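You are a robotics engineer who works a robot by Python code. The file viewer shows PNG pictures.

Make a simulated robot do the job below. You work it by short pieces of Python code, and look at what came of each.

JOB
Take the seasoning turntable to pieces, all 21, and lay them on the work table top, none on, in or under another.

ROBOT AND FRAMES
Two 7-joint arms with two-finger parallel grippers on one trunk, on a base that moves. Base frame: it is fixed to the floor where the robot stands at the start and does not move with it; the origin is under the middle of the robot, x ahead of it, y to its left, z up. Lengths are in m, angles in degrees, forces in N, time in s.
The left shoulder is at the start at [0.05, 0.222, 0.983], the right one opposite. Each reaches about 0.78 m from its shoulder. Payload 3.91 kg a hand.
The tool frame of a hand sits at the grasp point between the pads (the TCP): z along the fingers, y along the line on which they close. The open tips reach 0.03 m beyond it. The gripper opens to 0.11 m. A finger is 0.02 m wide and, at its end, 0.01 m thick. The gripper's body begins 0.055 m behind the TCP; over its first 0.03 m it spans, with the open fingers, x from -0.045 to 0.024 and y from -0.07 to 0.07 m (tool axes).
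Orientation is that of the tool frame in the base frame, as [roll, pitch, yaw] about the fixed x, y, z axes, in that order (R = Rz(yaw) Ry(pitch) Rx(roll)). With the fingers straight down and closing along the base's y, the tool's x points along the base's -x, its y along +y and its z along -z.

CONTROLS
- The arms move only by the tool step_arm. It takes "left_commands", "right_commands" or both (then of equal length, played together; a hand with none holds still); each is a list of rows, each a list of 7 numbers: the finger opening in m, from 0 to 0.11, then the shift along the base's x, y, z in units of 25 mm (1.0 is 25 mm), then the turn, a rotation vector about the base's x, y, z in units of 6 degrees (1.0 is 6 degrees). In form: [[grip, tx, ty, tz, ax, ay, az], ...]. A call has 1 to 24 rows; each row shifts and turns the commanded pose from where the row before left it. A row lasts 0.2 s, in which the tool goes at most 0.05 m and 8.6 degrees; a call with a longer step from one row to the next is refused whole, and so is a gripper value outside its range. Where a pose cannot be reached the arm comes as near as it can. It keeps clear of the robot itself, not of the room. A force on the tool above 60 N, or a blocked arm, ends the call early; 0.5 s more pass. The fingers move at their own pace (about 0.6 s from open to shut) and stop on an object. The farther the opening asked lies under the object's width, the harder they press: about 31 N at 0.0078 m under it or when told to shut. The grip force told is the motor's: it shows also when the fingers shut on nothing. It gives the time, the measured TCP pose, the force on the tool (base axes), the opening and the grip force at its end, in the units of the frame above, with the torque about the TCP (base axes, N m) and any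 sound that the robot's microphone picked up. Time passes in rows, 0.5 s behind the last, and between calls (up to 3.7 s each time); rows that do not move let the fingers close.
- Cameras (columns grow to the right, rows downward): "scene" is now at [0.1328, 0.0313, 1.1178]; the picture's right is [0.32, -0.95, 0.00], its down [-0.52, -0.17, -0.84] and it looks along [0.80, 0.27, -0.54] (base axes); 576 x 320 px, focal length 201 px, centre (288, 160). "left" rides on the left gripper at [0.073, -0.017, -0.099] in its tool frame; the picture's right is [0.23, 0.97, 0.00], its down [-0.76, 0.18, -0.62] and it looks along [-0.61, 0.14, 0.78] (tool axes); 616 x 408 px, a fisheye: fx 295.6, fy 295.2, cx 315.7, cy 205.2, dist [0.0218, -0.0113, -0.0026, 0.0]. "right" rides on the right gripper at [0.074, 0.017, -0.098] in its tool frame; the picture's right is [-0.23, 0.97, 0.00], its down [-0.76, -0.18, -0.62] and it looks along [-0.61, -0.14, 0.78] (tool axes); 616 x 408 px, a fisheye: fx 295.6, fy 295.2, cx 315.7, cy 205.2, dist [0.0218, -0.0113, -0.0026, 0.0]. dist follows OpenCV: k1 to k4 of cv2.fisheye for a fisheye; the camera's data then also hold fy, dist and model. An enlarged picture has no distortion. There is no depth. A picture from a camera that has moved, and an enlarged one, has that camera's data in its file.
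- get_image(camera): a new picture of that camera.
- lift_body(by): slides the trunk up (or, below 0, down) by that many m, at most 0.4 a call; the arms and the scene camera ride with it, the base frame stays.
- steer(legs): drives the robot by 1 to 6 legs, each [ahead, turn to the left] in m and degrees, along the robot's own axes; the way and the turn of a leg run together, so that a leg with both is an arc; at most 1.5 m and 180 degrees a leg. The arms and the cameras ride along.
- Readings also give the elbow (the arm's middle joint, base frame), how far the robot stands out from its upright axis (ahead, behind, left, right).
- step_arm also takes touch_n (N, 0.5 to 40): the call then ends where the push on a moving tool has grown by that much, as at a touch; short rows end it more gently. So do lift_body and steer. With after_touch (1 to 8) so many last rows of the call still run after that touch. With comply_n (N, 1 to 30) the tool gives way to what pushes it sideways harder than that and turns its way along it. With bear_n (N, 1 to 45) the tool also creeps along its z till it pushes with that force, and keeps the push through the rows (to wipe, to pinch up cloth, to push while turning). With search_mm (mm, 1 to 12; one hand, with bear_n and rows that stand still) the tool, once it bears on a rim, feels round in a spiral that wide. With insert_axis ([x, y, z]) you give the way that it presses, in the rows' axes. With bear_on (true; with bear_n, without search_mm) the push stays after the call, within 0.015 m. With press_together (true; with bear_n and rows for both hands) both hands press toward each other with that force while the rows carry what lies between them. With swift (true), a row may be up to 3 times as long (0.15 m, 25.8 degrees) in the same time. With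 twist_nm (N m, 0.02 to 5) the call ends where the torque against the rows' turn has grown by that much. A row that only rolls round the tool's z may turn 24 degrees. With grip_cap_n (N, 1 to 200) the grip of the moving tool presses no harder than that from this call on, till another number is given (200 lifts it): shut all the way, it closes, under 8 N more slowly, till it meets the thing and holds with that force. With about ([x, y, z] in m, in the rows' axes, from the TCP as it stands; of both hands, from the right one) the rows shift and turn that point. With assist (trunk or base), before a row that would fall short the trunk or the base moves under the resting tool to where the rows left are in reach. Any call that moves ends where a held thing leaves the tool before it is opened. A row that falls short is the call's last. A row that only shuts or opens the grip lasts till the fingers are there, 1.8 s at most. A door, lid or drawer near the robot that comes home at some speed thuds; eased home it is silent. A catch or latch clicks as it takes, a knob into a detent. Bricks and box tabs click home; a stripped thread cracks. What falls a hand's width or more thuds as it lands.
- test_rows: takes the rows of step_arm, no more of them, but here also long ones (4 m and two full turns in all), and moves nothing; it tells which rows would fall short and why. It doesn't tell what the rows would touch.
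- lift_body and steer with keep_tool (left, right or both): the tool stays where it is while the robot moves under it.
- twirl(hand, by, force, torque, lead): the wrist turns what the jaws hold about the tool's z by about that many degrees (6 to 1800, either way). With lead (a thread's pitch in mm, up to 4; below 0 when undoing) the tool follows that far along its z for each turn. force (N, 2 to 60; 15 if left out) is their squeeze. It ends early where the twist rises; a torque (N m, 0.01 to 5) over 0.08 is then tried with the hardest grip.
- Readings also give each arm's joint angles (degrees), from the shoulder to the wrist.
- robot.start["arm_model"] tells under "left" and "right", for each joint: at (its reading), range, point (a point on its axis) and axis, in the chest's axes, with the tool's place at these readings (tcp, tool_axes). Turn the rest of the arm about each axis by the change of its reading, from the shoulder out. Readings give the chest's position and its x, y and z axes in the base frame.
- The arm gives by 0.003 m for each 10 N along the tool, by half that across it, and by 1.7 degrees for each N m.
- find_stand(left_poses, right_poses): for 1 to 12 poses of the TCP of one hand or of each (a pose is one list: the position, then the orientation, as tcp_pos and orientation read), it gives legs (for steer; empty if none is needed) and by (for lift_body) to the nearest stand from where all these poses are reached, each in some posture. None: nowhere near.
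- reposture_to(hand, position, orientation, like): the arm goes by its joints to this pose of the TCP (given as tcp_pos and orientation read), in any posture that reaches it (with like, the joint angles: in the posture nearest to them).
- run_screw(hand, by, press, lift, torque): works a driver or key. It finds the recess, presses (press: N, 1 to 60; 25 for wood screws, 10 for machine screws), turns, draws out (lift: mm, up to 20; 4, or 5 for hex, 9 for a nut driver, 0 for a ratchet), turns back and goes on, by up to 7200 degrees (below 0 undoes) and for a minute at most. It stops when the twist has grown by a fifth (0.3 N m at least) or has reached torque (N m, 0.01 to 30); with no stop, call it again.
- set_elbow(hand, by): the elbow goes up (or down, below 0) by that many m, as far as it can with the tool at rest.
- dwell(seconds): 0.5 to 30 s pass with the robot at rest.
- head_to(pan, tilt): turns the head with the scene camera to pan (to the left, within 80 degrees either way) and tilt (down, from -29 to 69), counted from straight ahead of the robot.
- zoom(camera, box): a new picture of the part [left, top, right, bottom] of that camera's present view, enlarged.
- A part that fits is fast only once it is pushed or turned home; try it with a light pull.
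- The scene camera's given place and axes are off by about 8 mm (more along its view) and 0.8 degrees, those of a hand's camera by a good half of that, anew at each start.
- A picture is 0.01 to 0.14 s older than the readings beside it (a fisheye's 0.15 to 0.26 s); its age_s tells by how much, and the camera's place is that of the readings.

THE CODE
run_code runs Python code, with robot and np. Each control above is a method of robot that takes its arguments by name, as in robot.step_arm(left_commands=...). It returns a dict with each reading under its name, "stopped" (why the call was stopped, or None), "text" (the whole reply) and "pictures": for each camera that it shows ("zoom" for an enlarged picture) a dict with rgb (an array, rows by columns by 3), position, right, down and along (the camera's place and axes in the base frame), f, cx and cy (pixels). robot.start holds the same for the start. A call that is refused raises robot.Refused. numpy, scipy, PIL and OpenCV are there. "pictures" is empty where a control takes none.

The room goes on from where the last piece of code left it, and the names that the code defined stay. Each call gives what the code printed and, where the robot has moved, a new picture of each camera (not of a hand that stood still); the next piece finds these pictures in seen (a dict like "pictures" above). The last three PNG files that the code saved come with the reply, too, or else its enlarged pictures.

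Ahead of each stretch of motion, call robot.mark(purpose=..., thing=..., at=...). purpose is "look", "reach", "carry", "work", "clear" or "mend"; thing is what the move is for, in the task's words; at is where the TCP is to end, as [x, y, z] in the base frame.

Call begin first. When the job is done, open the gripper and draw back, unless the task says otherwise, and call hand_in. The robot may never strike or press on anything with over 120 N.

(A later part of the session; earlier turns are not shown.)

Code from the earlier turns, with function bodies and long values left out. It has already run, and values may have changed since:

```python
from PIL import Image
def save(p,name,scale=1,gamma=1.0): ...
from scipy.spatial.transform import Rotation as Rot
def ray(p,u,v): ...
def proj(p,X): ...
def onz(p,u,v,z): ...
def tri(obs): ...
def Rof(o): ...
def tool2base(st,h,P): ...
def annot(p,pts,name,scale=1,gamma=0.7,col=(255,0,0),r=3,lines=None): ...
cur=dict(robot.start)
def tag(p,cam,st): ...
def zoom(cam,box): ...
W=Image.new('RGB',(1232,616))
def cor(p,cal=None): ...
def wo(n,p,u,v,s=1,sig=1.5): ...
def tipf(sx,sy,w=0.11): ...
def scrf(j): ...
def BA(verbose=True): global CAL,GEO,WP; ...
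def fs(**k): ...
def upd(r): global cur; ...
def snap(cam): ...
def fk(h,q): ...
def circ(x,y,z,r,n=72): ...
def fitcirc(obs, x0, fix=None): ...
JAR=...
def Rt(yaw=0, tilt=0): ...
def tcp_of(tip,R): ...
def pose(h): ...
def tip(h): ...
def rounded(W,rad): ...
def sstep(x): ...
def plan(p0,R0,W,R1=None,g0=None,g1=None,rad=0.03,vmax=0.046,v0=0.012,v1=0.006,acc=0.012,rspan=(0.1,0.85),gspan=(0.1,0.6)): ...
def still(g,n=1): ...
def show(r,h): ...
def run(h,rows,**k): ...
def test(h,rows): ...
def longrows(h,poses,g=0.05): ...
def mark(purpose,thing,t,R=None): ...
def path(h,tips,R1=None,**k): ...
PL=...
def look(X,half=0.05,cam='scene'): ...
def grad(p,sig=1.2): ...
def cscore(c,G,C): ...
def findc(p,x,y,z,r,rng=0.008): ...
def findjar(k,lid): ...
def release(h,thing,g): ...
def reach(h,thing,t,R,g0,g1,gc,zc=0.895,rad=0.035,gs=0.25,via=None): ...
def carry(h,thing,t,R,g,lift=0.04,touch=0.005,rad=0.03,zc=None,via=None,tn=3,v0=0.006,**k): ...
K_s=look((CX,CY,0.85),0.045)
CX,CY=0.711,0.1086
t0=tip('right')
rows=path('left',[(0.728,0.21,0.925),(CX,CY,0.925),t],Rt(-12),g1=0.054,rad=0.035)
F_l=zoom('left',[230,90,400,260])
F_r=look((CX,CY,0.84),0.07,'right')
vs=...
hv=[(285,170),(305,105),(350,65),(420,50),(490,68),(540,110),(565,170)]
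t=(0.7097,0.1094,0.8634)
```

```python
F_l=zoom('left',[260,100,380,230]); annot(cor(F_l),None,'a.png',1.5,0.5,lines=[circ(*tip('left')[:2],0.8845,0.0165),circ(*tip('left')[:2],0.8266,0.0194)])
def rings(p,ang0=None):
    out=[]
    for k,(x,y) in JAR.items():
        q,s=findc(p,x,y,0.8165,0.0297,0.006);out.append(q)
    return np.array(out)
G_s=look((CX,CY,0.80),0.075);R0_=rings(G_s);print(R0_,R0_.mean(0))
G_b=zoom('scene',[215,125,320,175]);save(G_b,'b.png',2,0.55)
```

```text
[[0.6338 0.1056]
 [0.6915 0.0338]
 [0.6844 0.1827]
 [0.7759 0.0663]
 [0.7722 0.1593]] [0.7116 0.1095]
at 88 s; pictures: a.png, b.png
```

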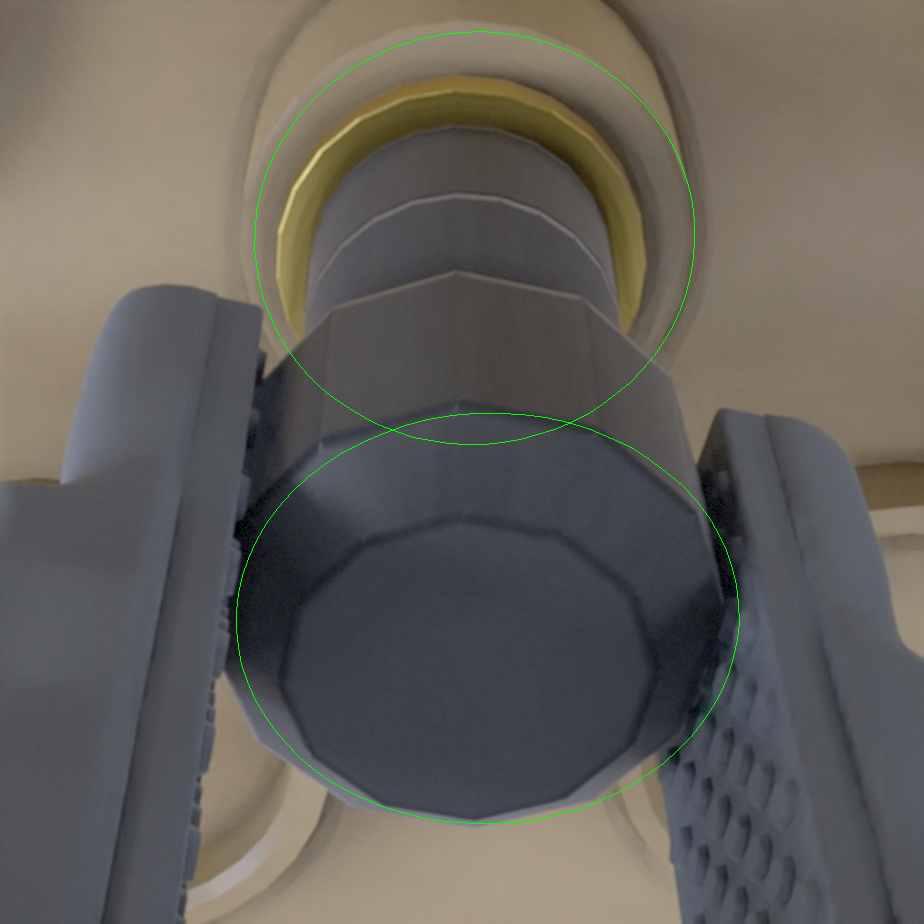

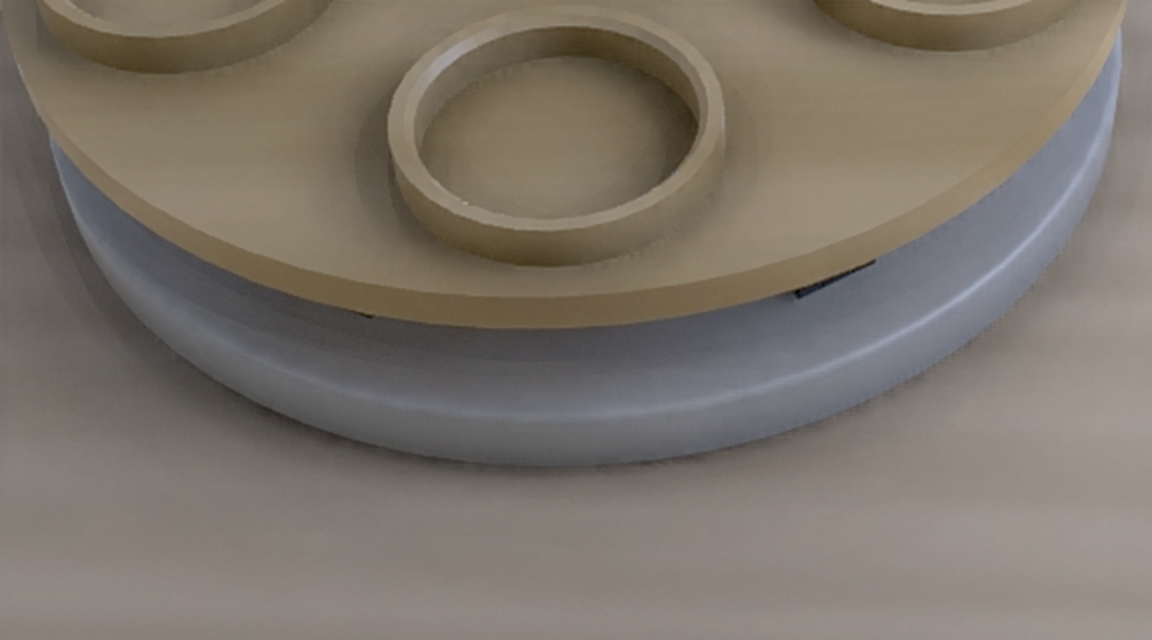

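```python
mark('work','centre cap',tip('left'),Rt(30))
r=run('left',[[0.024,0,0,0,0,0,a/6] for a in(3,5,7,8,8,8,6)],twist_nm=0.4)
G_b=zoom('scene',[205,70,330,175]);save(G_b,'a.png',2,0.55)
F_l=zoom('left',[260,80,380,230]);save(F_l,'b.png',1.2,0.5)
```

```text
left t 89.5 stop: None tip [0.7112 0.1097 0.8636] ori [-179.9, 0.3, -147.0] F [6.5, -1.0, 1.1] T [0.07, 0.06, -0.01] w 0.0317 gf 30.6
   > left joints allow a turn about the tool's z of: [80.0, -280.0]
at 89 s; pictures: scene, left, a.png, b.png
```

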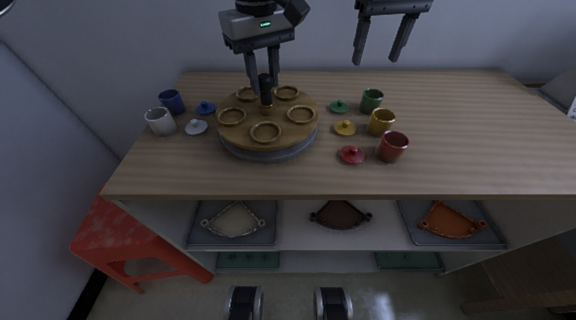

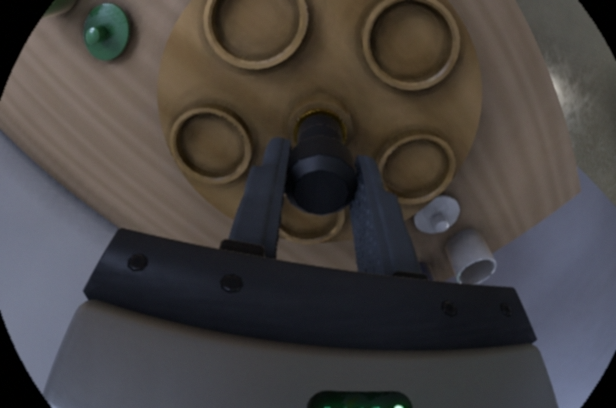

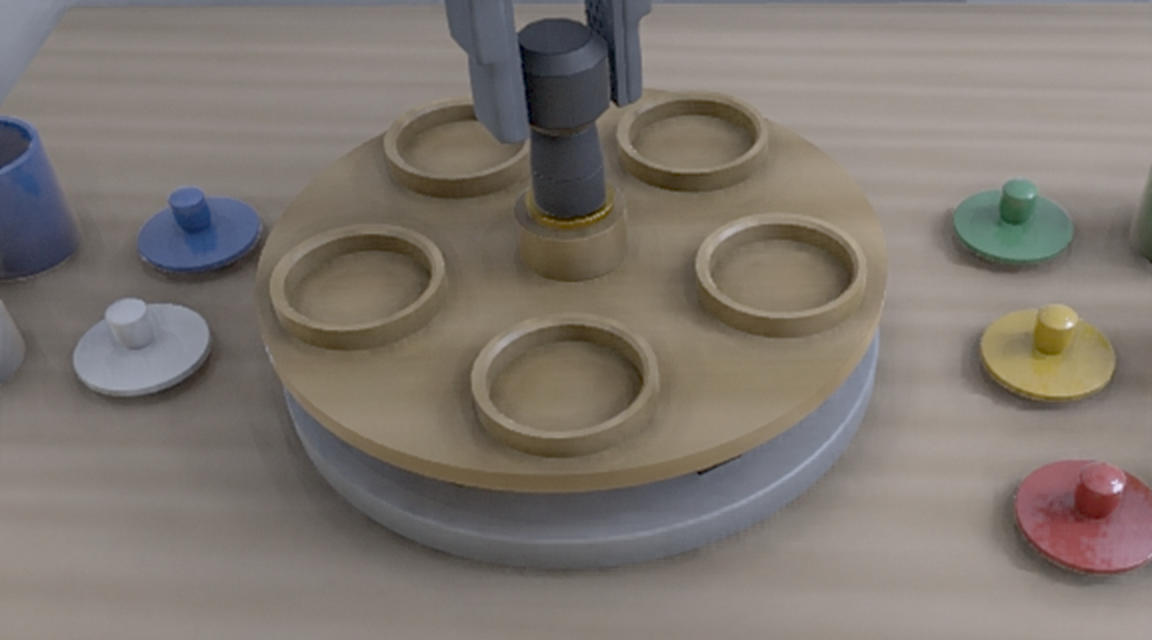

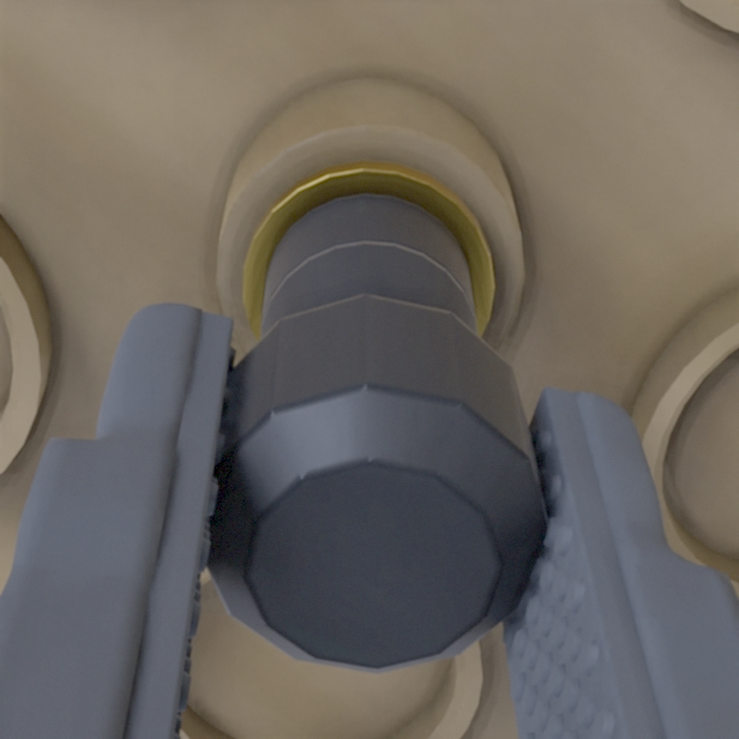

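```python
mark('work','centre cap',tip('left'),Rt(123))
rows=[[0.024,0.0005/.025 if i<2 else 0,0,0,0,0,a/6] for i,a in enumerate((8,14,18,18,18,14))]+still(0.024,3)
r=run('left',rows,twist_nm=0.4)
G_b=look((CX,CY,0.85),0.045);save(G_b,'a.png',2,0.55)
```

```text
left t 91.3 stop: None tip [0.7088 0.1084 0.8642] ori [-179.8, 0.4, -56.9] F [0.4, -0.2, -0.1] T [-0.03, 0.0, 0.03] w 0.0317 gf 31.1
   > left_mean force: [1.18, -0.29, 0.41]
   > right_mean force: [0.09, -0.48, -0.15]
   > left joints allow a turn about the tool's z of: [170.0, -190.0]
at 91 s; pictures: scene, left, a.png
```

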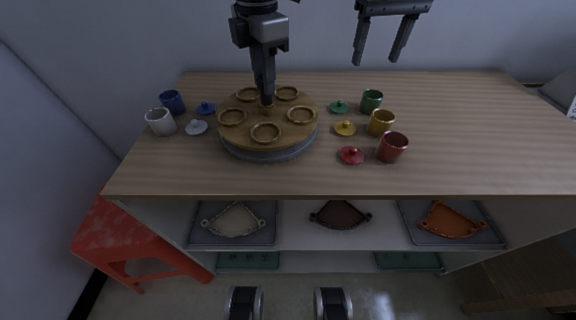

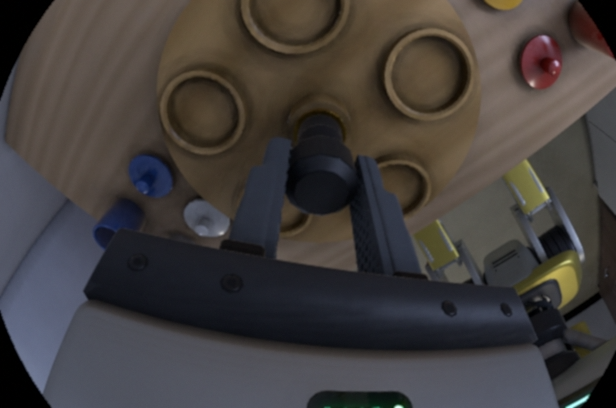

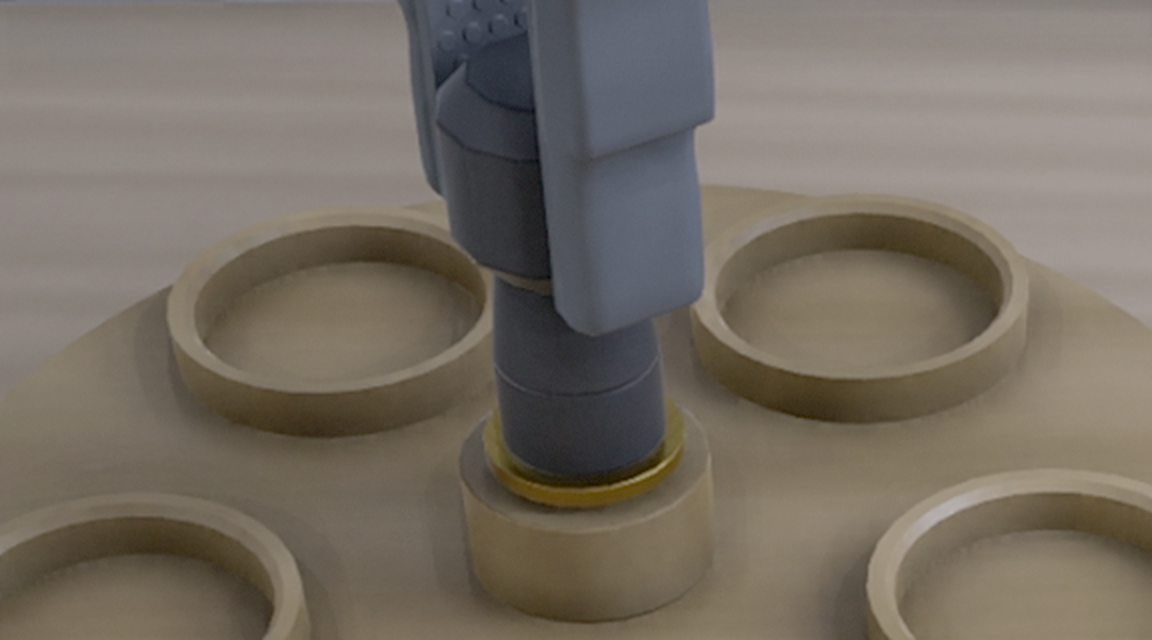

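```python
mark('work','centre cap',tip('left')+[0,0,0.009],Rt(123))
r=run('left',[[0.024,0,0,0.0015/.025,0,0,0]]*6+still(0.024,2),touch_n=16)
G_b=look((CX,CY,0.82),0.075);save(G_b,'a.png',2,0.55)
```

```text
left t 93.1 stop: stopped in row 6 (left hand): the force on the tool changed by as much as was asked; the commanded pose now lies on the row's line, as far along as the tool got tip [0.709  0.1087 0.8642] ori [-179.9, 0.3, -56.9] F [-1.8, 0.6, -0.2] T [-0.01, 0.02, 0.01] w 0.0317 gf 30.6
   > left joints allow a turn about the tool's z of: [170.0, -190.0]
   > stopped in row 6 (left hand): the force on the tool changed by as much as was asked; the commanded pose now lies on the row's line, as far along as the tool got
at 93 s; pictures: scene, a.png
```

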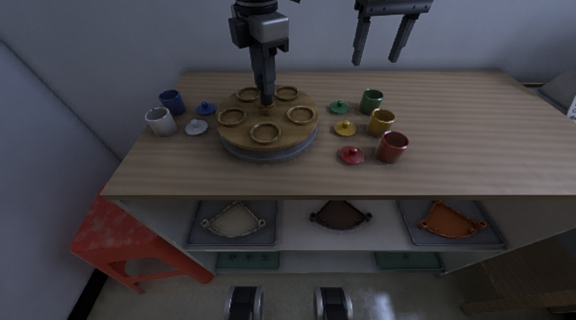

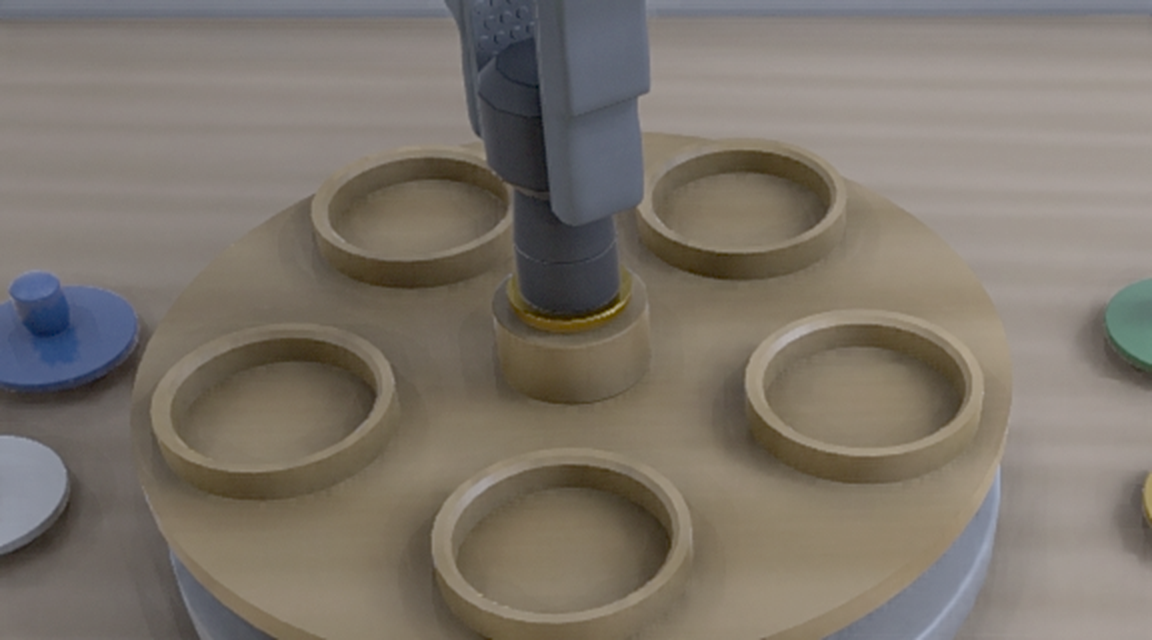

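```python
K2=look((CX,CY,0.85),0.045)
print(K_s['f'],K2['f'],K_s['position'],K2['position'])
def prof(p,u0,u1):
    a=(p['rgb'].astype(float)/255)**0.55
    return a[:,u0:u1].mean(1)
import matplotlib; matplotlib.use('Agg'); import matplotlib.pyplot as plt
fig,ax=plt.subplots(2,1,figsize=(12,8))
for p,l in((K_s,'before'),(K2,'now')):
    pr=prof(p,280,296);ax[0].plot(np.arange(170,320),pr[170:320].mean(1),'.-',label=l);ax[1].plot(np.arange(170,320),np.gradient(pr[:,0])[170:320],'.-')
ax[0].legend();ax[0].grid();ax[1].grid();plt.savefig('a.png');plt.close()
W=Image.new('RGB',(1400,800))
for i,p in enumerate((K_s,K2)):
    a=(255*(p['rgb']/255.)**0.5).astype(np.uint8)[160:320,222:362]
    W.paste(Image.fromarray(a).resize((700,800),Image.BICUBIC),(700*i,0))
W.save('b.png')
```

```text
1377.0 1374.1 [0.3431 0.0592 1.0919] [0.3434 0.0593 1.0929]
Traceback (most recent call last):
  File "code42", line 6, in <module>
    import matplotlib; matplotlib.use('Agg'); import matplotlib.pyplot as plt
    ^^^^^^^^^^^^^^^^^
ModuleNotFoundError: No module named 'matplotlib'
at 93 s; pictures: 194_zoom.png
```

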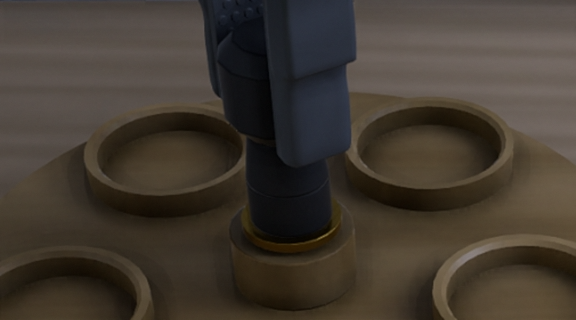

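```python
def prof(p,u0,u1):
    a=(p['rgb'].astype(float)/255)**0.55
    return a[:,u0:u1].mean(1)
for p in(K_s,K2):
    pr=prof(p,284,298);g=np.linalg.norm(np.gradient(pr,axis=0),axis=1);out=[]
    for i in range(180,318):
        if g[i]>g[i-1] and g[i]>=g[i+1] and g[i]>0.012: out.append((round(i+0.5*(g[i-1]-g[i+1])/(g[i-1]-2*g[i]+g[i+1]),2),round(g[i],3)))
    print([(float(a),float(b)) for a,b in out])
W=Image.new('RGB',(1400,800))
for i,p in enumerate((K_s,K2)):
    a=(255*(p['rgb']/255.)**0.5).astype(np.uint8)[160:320,222:362]
    W.paste(Image.fromarray(a).resize((700,800),Image.BICUBIC),(700*i,0))
W.save('b.png')
```

```text
[(198.82, 0.046), (200.9, 0.036), (237.92, 0.03), (240.98, 0.035), (245.27, 0.149), (247.74, 0.043), (254.6, 0.053), (258.3, 0.089), (264.34, 0.018), (267.56, 0.046), (300.65, 0.015), (311.03, 0.047), (313.2, 0.117), (317.17, 0.013)]
[(195.02, 0.047), (197.17, 0.045), (234.94, 0.043), (237.85, 0.047), (242.83, 0.235), (244.95, 0.123), (252.04, 0.068), (255.45, 0.079), (262.92, 0.02), (265.38, 0.047), (299.19, 0.013), (304.91, 0.013), (307.97, 0.036), (310.46, 0.13), (316.03, 0.017)]
at 93 s; pictures: b.png
```

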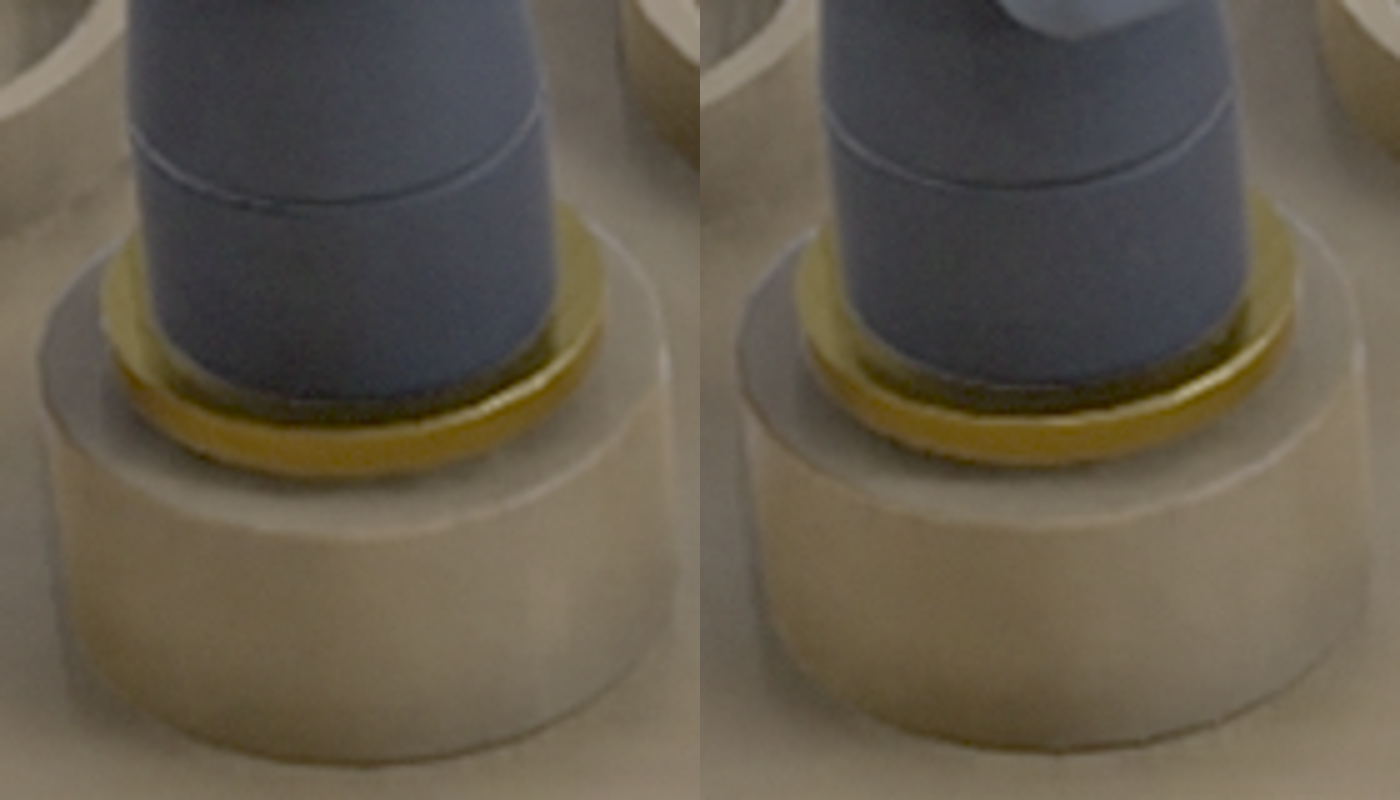

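```python
def edges(p,u0=284,u1=298):
    pr=prof(p,u0,u1);g=np.linalg.norm(np.gradient(pr,axis=0),axis=1);out=[]
    for i in range(150,318):
        if g[i]>g[i-1] and g[i]>=g[i+1] and g[i]>0.02: out.append((round(float(i+0.5*(g[i-1]-g[i+1])/(g[i-1]-2*g[i]+g[i+1])),2),round(float(g[i]),3)))
    print(out)
mark('work','centre cap',tip('left'),Rt(123))
rows=[[0.024,0,0,0.0006/.025*a/176,0,0,a/6] for a in(10,18,22,22,22,22,22,22,16)]+still(0.024,3)
print(test('left',rows))
r=run('left',rows,twist_nm=0.4)
K3=look((CX,CY,0.85),0.045);edges(K3)
W=Image.new('RGB',(1400,800))
for i,p in enumerate((K_s,K3)):
    a=(255*(p['rgb']/255.)**0.5).astype(np.uint8)[160:320,222:362]
    W.paste(Image.fromarray(a).resize((700,800),Image.BICUBIC),(700*i,0))
W.save('b.png')
```

```text
every row is in reach
left t 95.5 stop: None tip [0.7099 0.1085 0.8642] ori [-179.9, 0.3, 119.2] F [2.6, -2.2, -1.2] T [0.06, 0.03, -0.02] w 0.0317 gf 30.9
   > left_mean force: [2.76, -2.83, -0.24]
   > right_mean force: [0.1, -0.28, -0.18]
   > left joints allow a turn about the tool's z of: [350.0, -10.0]
[(163.82, 0.065), (193.03, 0.046), (195.12, 0.042), (232.35, 0.022), (235.41, 0.062), (242.74, 0.228), (244.93, 0.126), (246.87, 0.02), (251.85, 0.063), (255.29, 0.088), (265.05, 0.053), (308.11, 0.046), (310.21, 0.159)]
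at 96 s; pictures: scene, left, b.png
```

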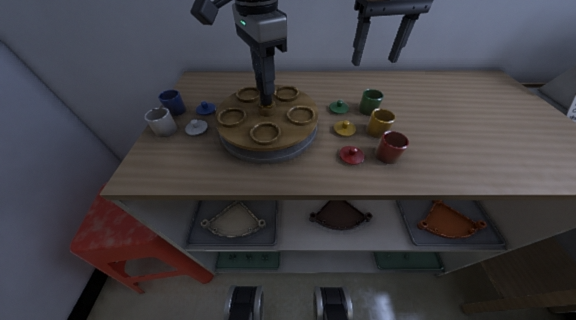

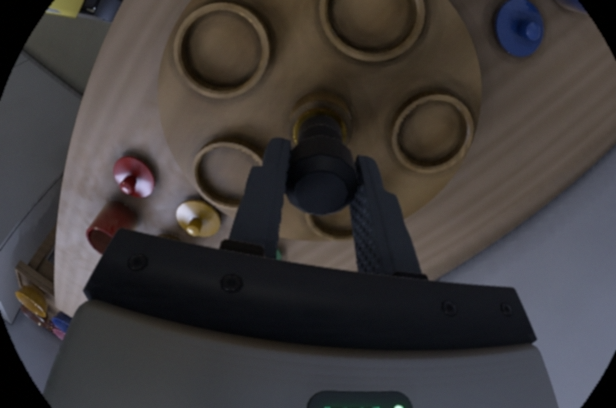

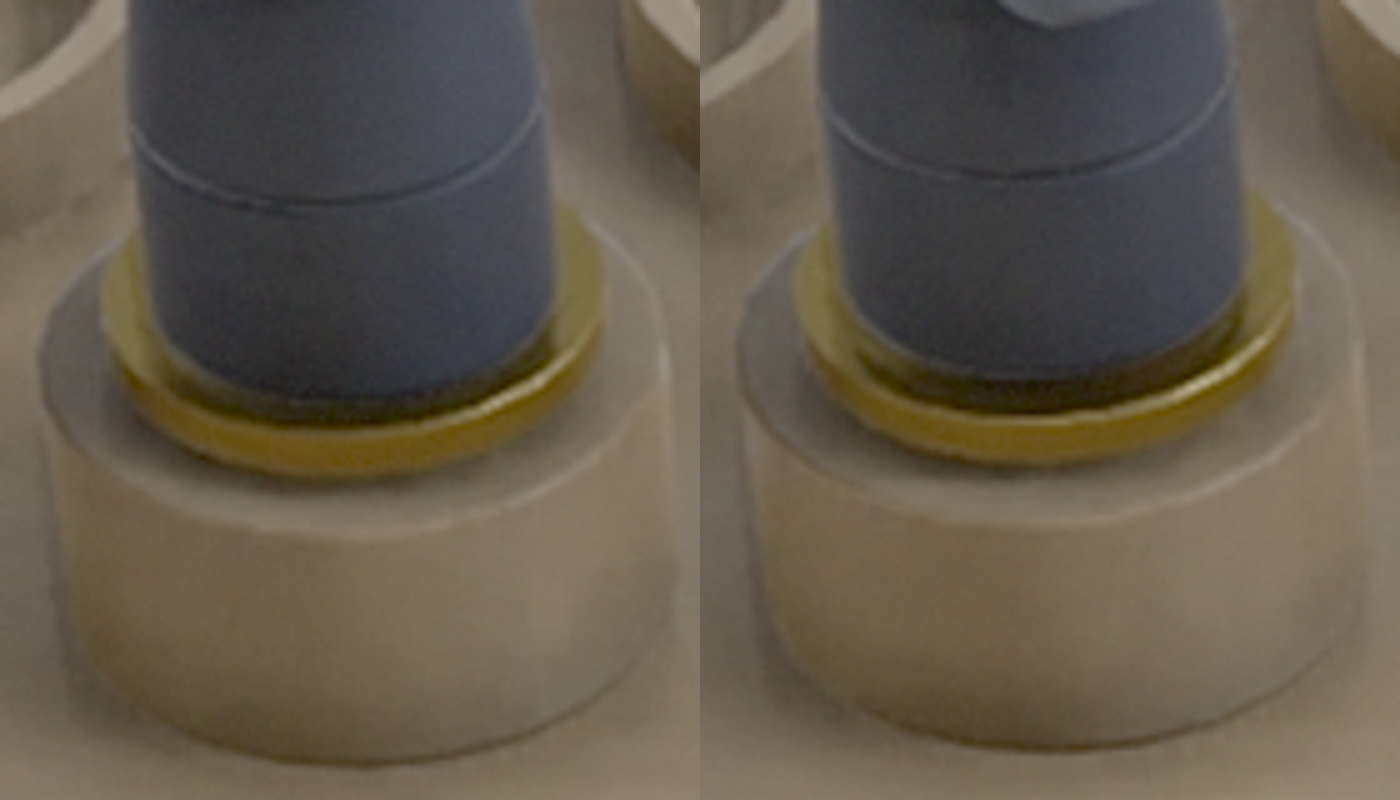

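```python
mark('work','centre cap',tip('left')+[0,0,0.008],Rt(0))
r=upd(robot.twirl(hand='left',by=-1800,force=20,lead=-1.5));show(r,'left');print(r['left_joint angles'])
K3=look((CX,CY,0.85),0.045);edges(K3);save(K3,'a.png',2,0.55)
```

```text
left t 163.3 stop: None tip [0.71   0.1072 0.8669] ori [179.4, 0.4, 108.7] F [0.3, -0.1, -0.2] T [0.0, 0.01, 0.02] w 0.0489 gf 0.0
   > left_mean force: [0.17, -0.06, -0.01]
   > right_mean force: [-0.01, 0.29, 0.06]
   > fingers rolled: -890.0
   > strokes: 6
[108.3, 16.7, -97.9, 77.5, -72.9, 90.8, 168.3]
[(171.96, 0.045), (184.19, 0.046), (186.56, 0.048), (224.17, 0.026), (227.35, 0.055), (242.81, 0.208), (244.95, 0.131), (246.95, 0.023), (251.92, 0.061), (255.4, 0.075), (262.93, 0.026), (265.32, 0.044), (308.04, 0.043), (310.29, 0.138)]
at 163 s; pictures: scene, left, a.png
```

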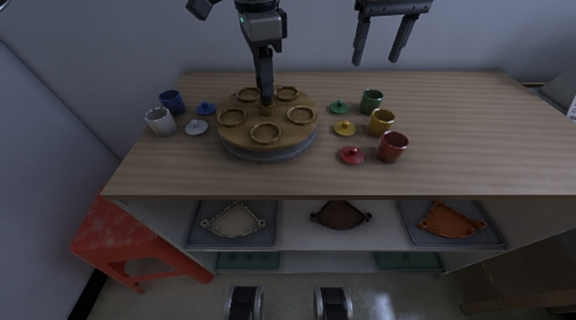

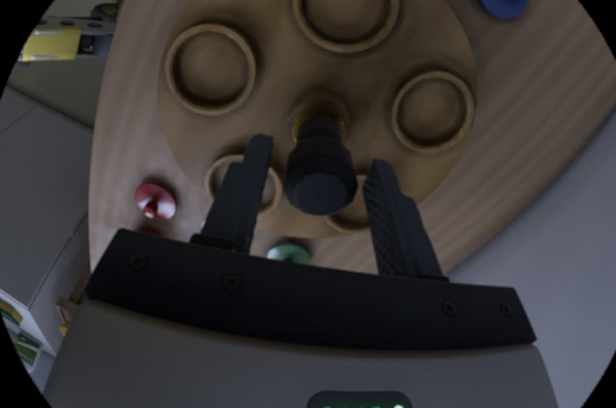

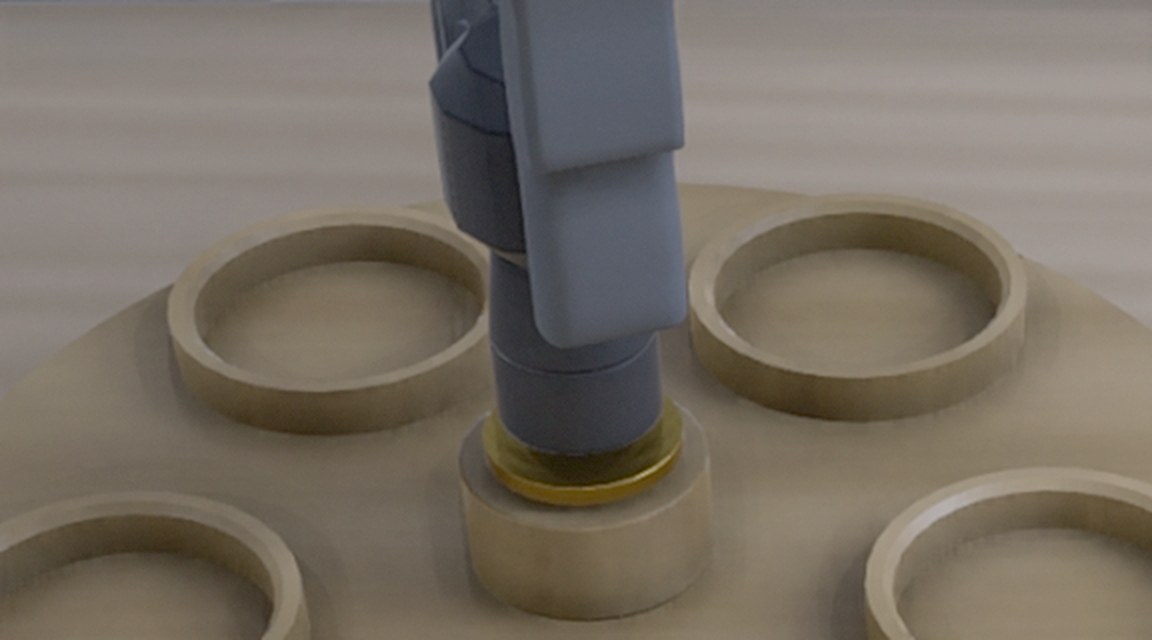

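```python
F_l=zoom('left',[250,100,390,240]); annot(cor(F_l),None,'a.png',1.5,0.45,lines=[circ(*tip('left')[:2],0.889,0.0165),circ(*tip('left')[:2],0.8266,0.0194)])
q,s=findc(F_l,*tip('left')[:2],0.8308,0.0157,0.004);print(q,s,tip('left'))
```

```text
[0.7097 0.1085] 0.019372532991610982 [0.71   0.1072 0.8669]
at 163 s; pictures: a.png
```

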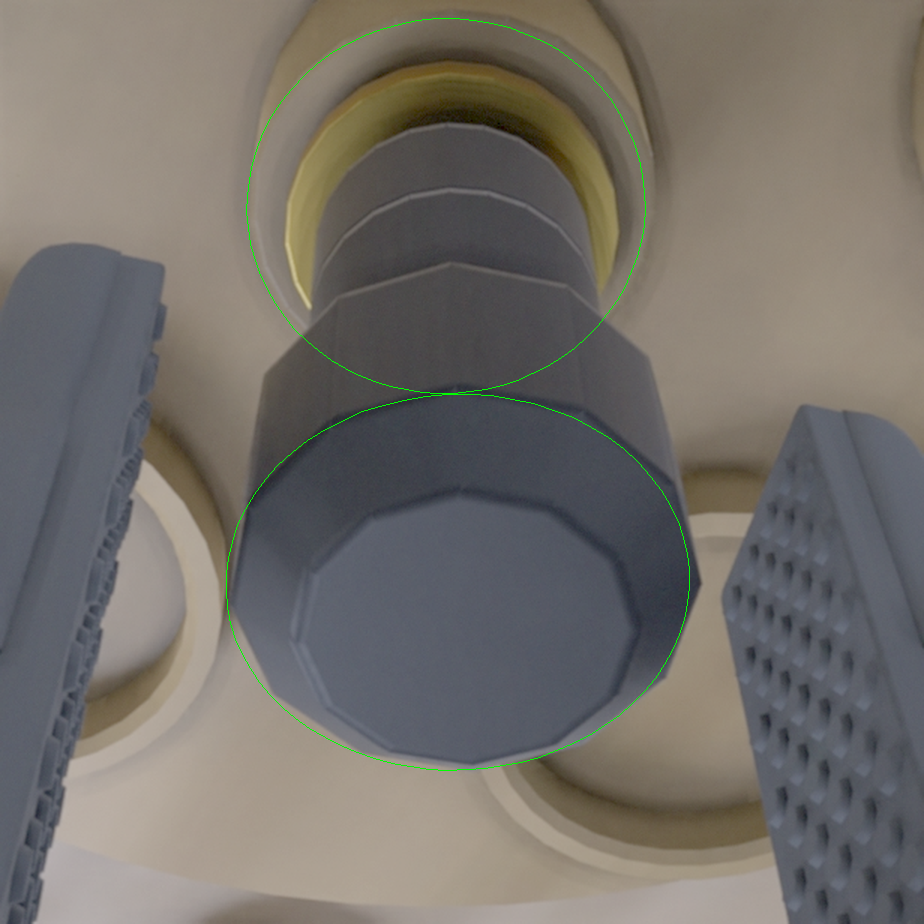

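```python
prof_=[8,18]+[23]*12+[18,10]  # 330 degrees
print(sum(prof_))
def stroke(first=None,down=0.0):
    mark('work','centre cap',tip('left')+[0,0,0.0025],pose('left')[1])
    rows=[first] if first else [[0.046,0,0,-down/.025,0,0,0]]
    rows+=[[0.046,0,0,0,0,0,-a/6] for a in prof_]+still(0.025,3)
    r=run('left',rows)
    if r['stopped']: return r
    rows=[[0.025,0,0,0.0012/.025,0,0,0.5]]+[[0.025,0,0,0.0015*a/360/.025,0,0,a/6] for a in [prof_[0]+4]+prof_[1:-2]+[15,6]]+still(0.025,4)
    r=run('left',rows,twist_nm=0.5);print(r['left_joint angles'])
    return r
p,R=pose('left');rv=Rot.from_matrix(Rt(-71.3)@R.T).as_rotvec(degrees=True);print(rv)
r=stroke([0.046,0,0.0005/.025,0.0005/.025,rv[0]/6,rv[1]/6,0])
K3=look((CX,CY,0.85),0.045);edges(K3);save(K3,'a.png',1.5,0.55)
```

```text
330
[ 0.1865  0.6966 -0.0021]
left t 168.0 stop: None tip [0.709  0.1101 0.869 ] ori [-180.0, 0.0, 138.6] F [-2.4, 0.0, -0.7] T [-0.01, -0.03, 0.03] w 0.032 gf 27.1
   > left_mean force: [-2.13, -0.55, -0.01]
   > right_mean force: [0.21, 0.53, -0.11]
   > left joints allow a turn about the tool's z of: [10.0, -330.0]
left t 172.3 stop: None tip [0.7097 0.1087 0.869 ] ori [-179.9, 0.1, 109.0] F [0.1, 0.4, -0.3] T [0.05, 0.05, 0.01] w 0.032 gf 26.9
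   > left_mean force: [-0.51, 0.69, -0.47]
   > right_mean force: [0.1, -0.17, -0.26]
   > left joints allow a turn about the tool's z of: [340.0, 0.0]
[107.5, 16.4, -96.5, 76.4, -73.3, 92.5, 168.3]
[(178.77, 0.039), (181.14, 0.038), (218.92, 0.021), (223.0, 0.079), (242.88, 0.152), (245.1, 0.081), (251.97, 0.063), (255.65, 0.091), (262.85, 0.026), (265.33, 0.05), (307.96, 0.038), (310.53, 0.119)]
at 172 s; pictures: scene, left, a.png
```

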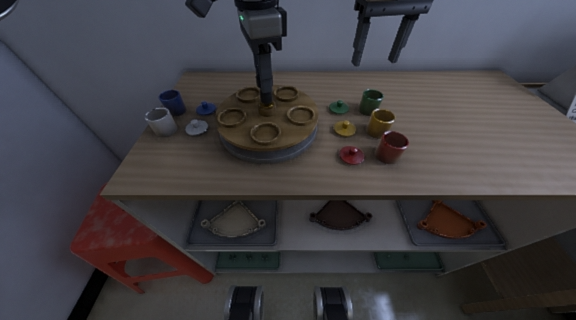

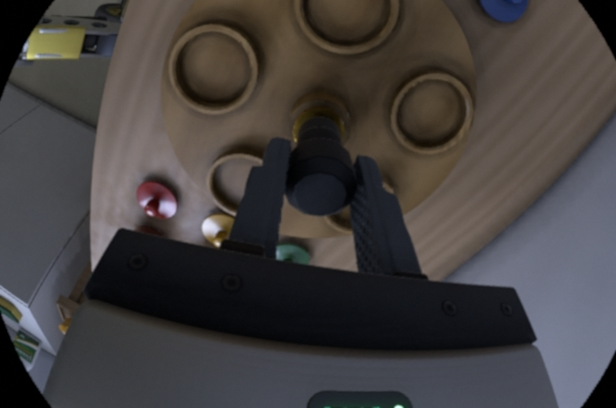

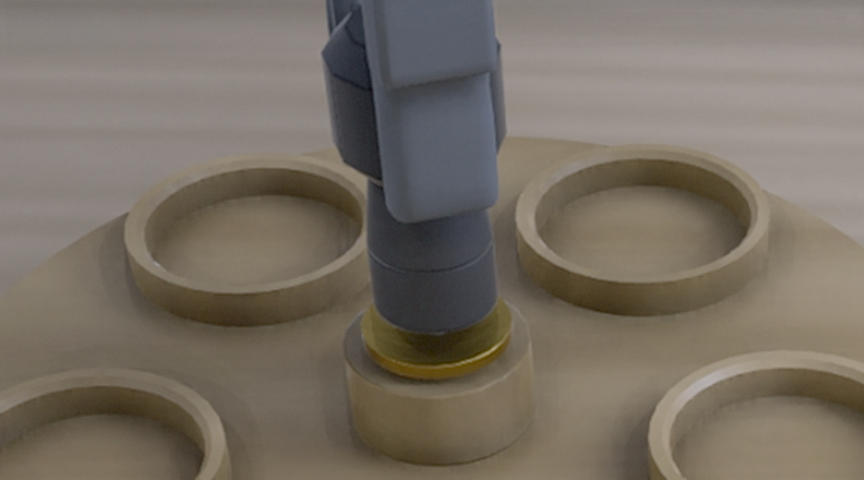

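```python
mark('carry','centre cap',tip('left')+[0,0,0.03],pose('left')[1])
r=run('left',[[0.025,0,0,d/25,0,0,0] for d in(2,3,5,5,5,5,5)],touch_n=4)
K3=look((CX,CY,0.85),0.05);save(K3,'a.png',2,0.55)
```

```text
left t 174.1 stop: None tip [0.7103 0.1102 0.901 ] ori [-180.0, 0.2, 108.9] F [1.1, 0.1, -1.3] T [-0.01, 0.04, -0.01] w 0.032 gf 27.8
   > left joints allow a turn about the tool's z of: [340.0, -30.0]
at 174 s; pictures: scene, left, a.png
```

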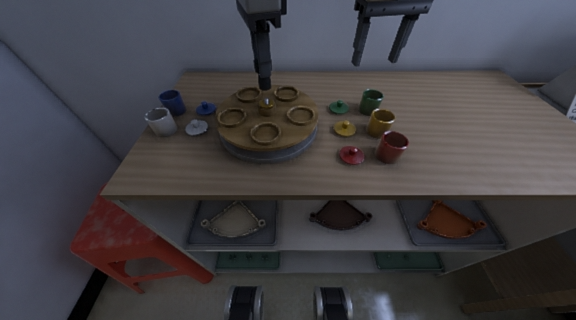

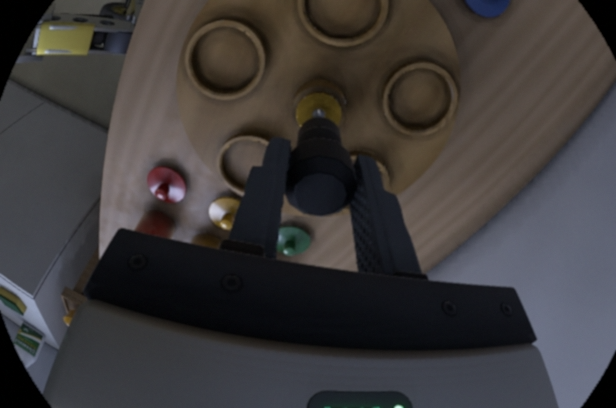

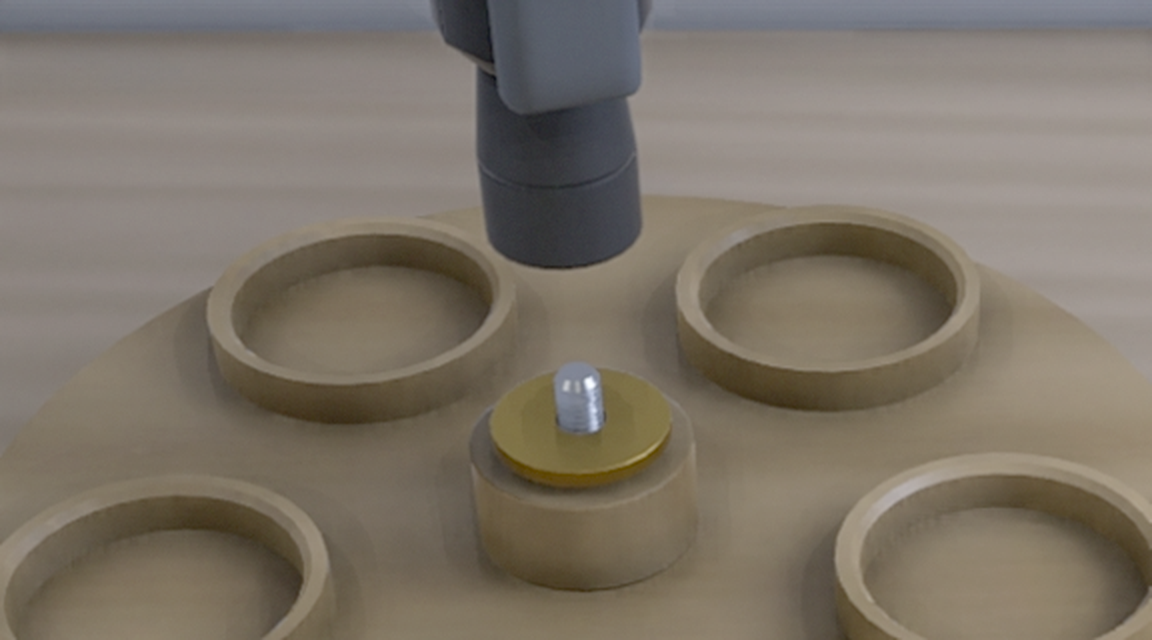

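```python
W_s=K3
PL['cap']=(0.615,0.355);t=(*PL['cap'],0.791);R1=Rt(205)
mark('carry','centre cap',t,R1)
rows=path('left',[(t[0],t[1],0.905),(t[0],t[1],0.798)],R1,g1=0.025,rad=0.06,rspan=(0.0,0.92))
print(len(rows),test('left',rows))
r=run('left',rows)
r=run('left',[[0.025,0,0,-0.002/0.025,0,0,0]]*7,touch_n=3)
save(look(tip('left'),0.06),'a.png',1.5,0.6)
W_s=look((CX,CY,0.828),0.035);save(W_s,'b.png',2,0.55)
```

```text
15 every row is in reach
left t 177.7 stop: None tip [0.6134 0.3528 0.7968] ori [180.0, 0.0, 25.0] F [0.5, 0.5, -0.4] T [0.0, -0.03, -0.01] w 0.032 gf 27.5
   > left joints allow a turn about the tool's z of: [240.0, -100.0]
left t 179.0 stop: stopped in row 4 (left hand): the force on the tool changed by as much as was asked; the commanded pose now lies on the row's line, as far along as the tool got tip [0.6152 0.3527 0.7934] ori [180.0, -0.1, 25.0] F [0.7, 0.3, -0.1] T [-0.01, 0.02, 0.03] w 0.032 gf 27.4
   > left joints allow a turn about the tool's z of: [240.0, -100.0]
   > stopped in row 4 (left hand): the force on the tool changed by as much as was asked; the commanded pose now lies on the row's line, as far along as the tool got
at 179 s; pictures: scene, left, a.png, b.png
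```

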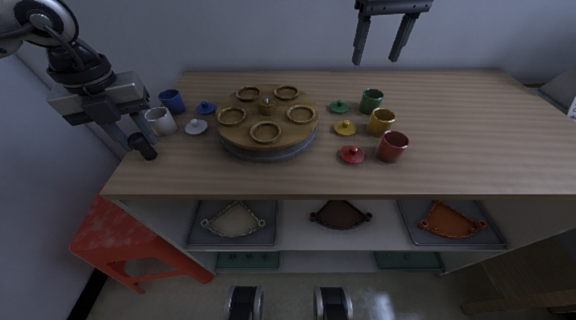

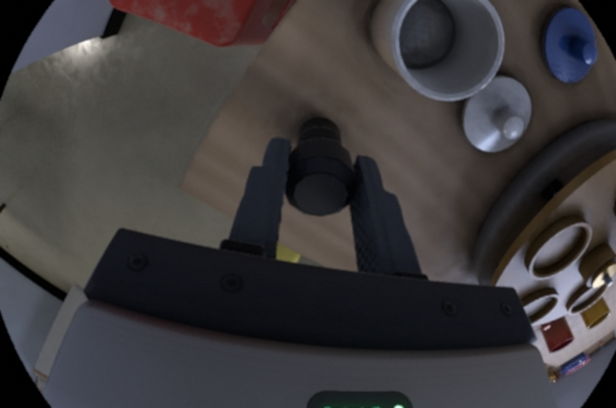

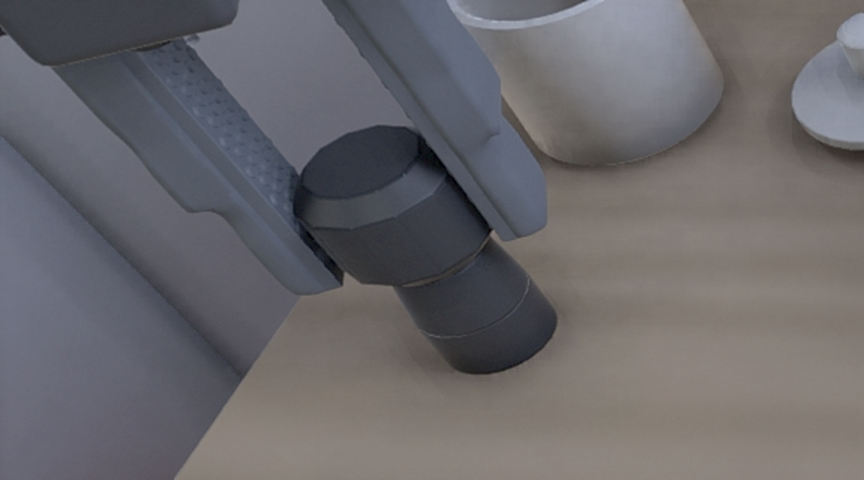

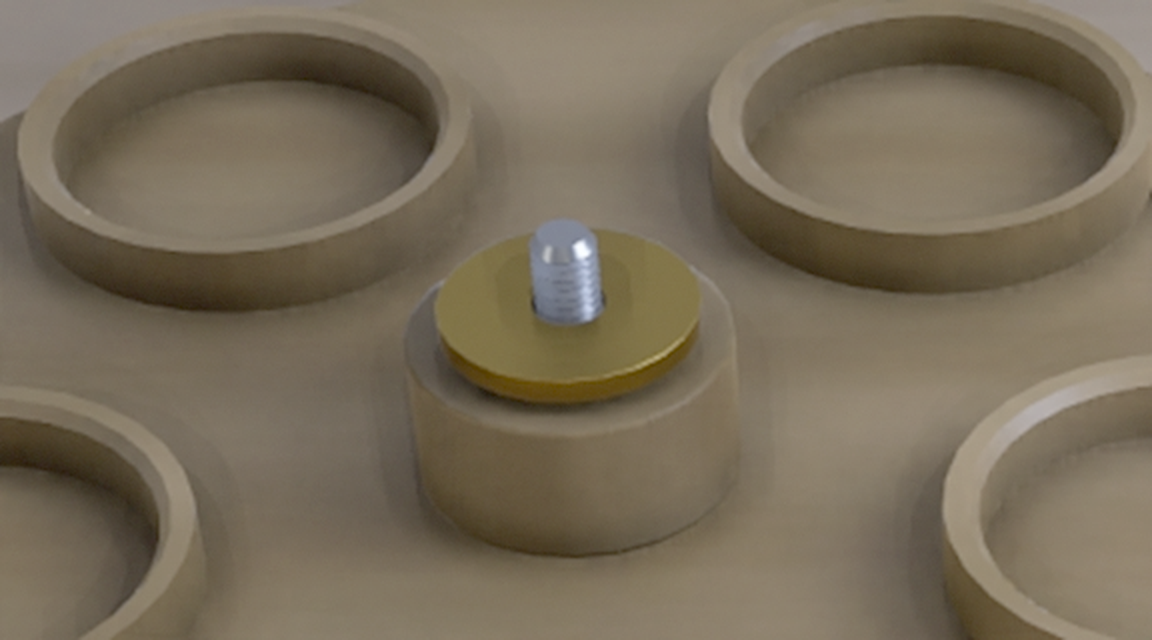

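```python
release('left','centre cap',0.048)
CX,CY=0.7105,0.1088
r=reach('left','washer',(CX,CY,0.841),Rt(180),0.048,0.036,None,zc=0.868,rad=0.025,gs=0.35)
F_l=zoom('left',[245,80,395,230]);q,s=findc(F_l,CX,CY,0.8312,0.0157,0.005);print(q,s)
annot(cor(F_l),None,'a.png',1.5,0.5,lines=[circ(*q,0.8312,0.0157),circ(*q,0.8266,0.0194)])
W_s=look((CX,CY,0.835),0.035);annot(cor(W_s),tool2base(cur,'left',[[sx*.0097,sy*.0187,.03] for sx in(1,-1) for sy in(1,-1)]),'b.png',2,0.55,lines=[circ(CX,CY,0.8312,0.0157)])
```

```text
left t 179.6 stop: None tip [0.6152 0.3527 0.7934] ori [180.0, 0.0, 25.0] F [0.3, -0.1, 0.7] T [0.05, 0.01, 0.02] w 0.0477 gf 0.1
   > left_mean force: [0.11, 0.12, 0.24]
   > right_mean force: [0.16, -0.09, 0.03]
   > left joints allow a turn about the tool's z of: [240.0, -100.0]
left t 182.2 stop: None tip [0.7079 0.1093 0.8408] ori [180.0, -0.2, 0.2] F [0.0, 0.4, -0.2] T [0.03, -0.02, 0.01] w 0.0357 gf 0.2
   > left joints allow a turn about the tool's z of: [230.0, -110.0]
[0.709  0.1075] 0.023546144440864194
at 182 s; pictures: scene, left, a.png, b.png
```

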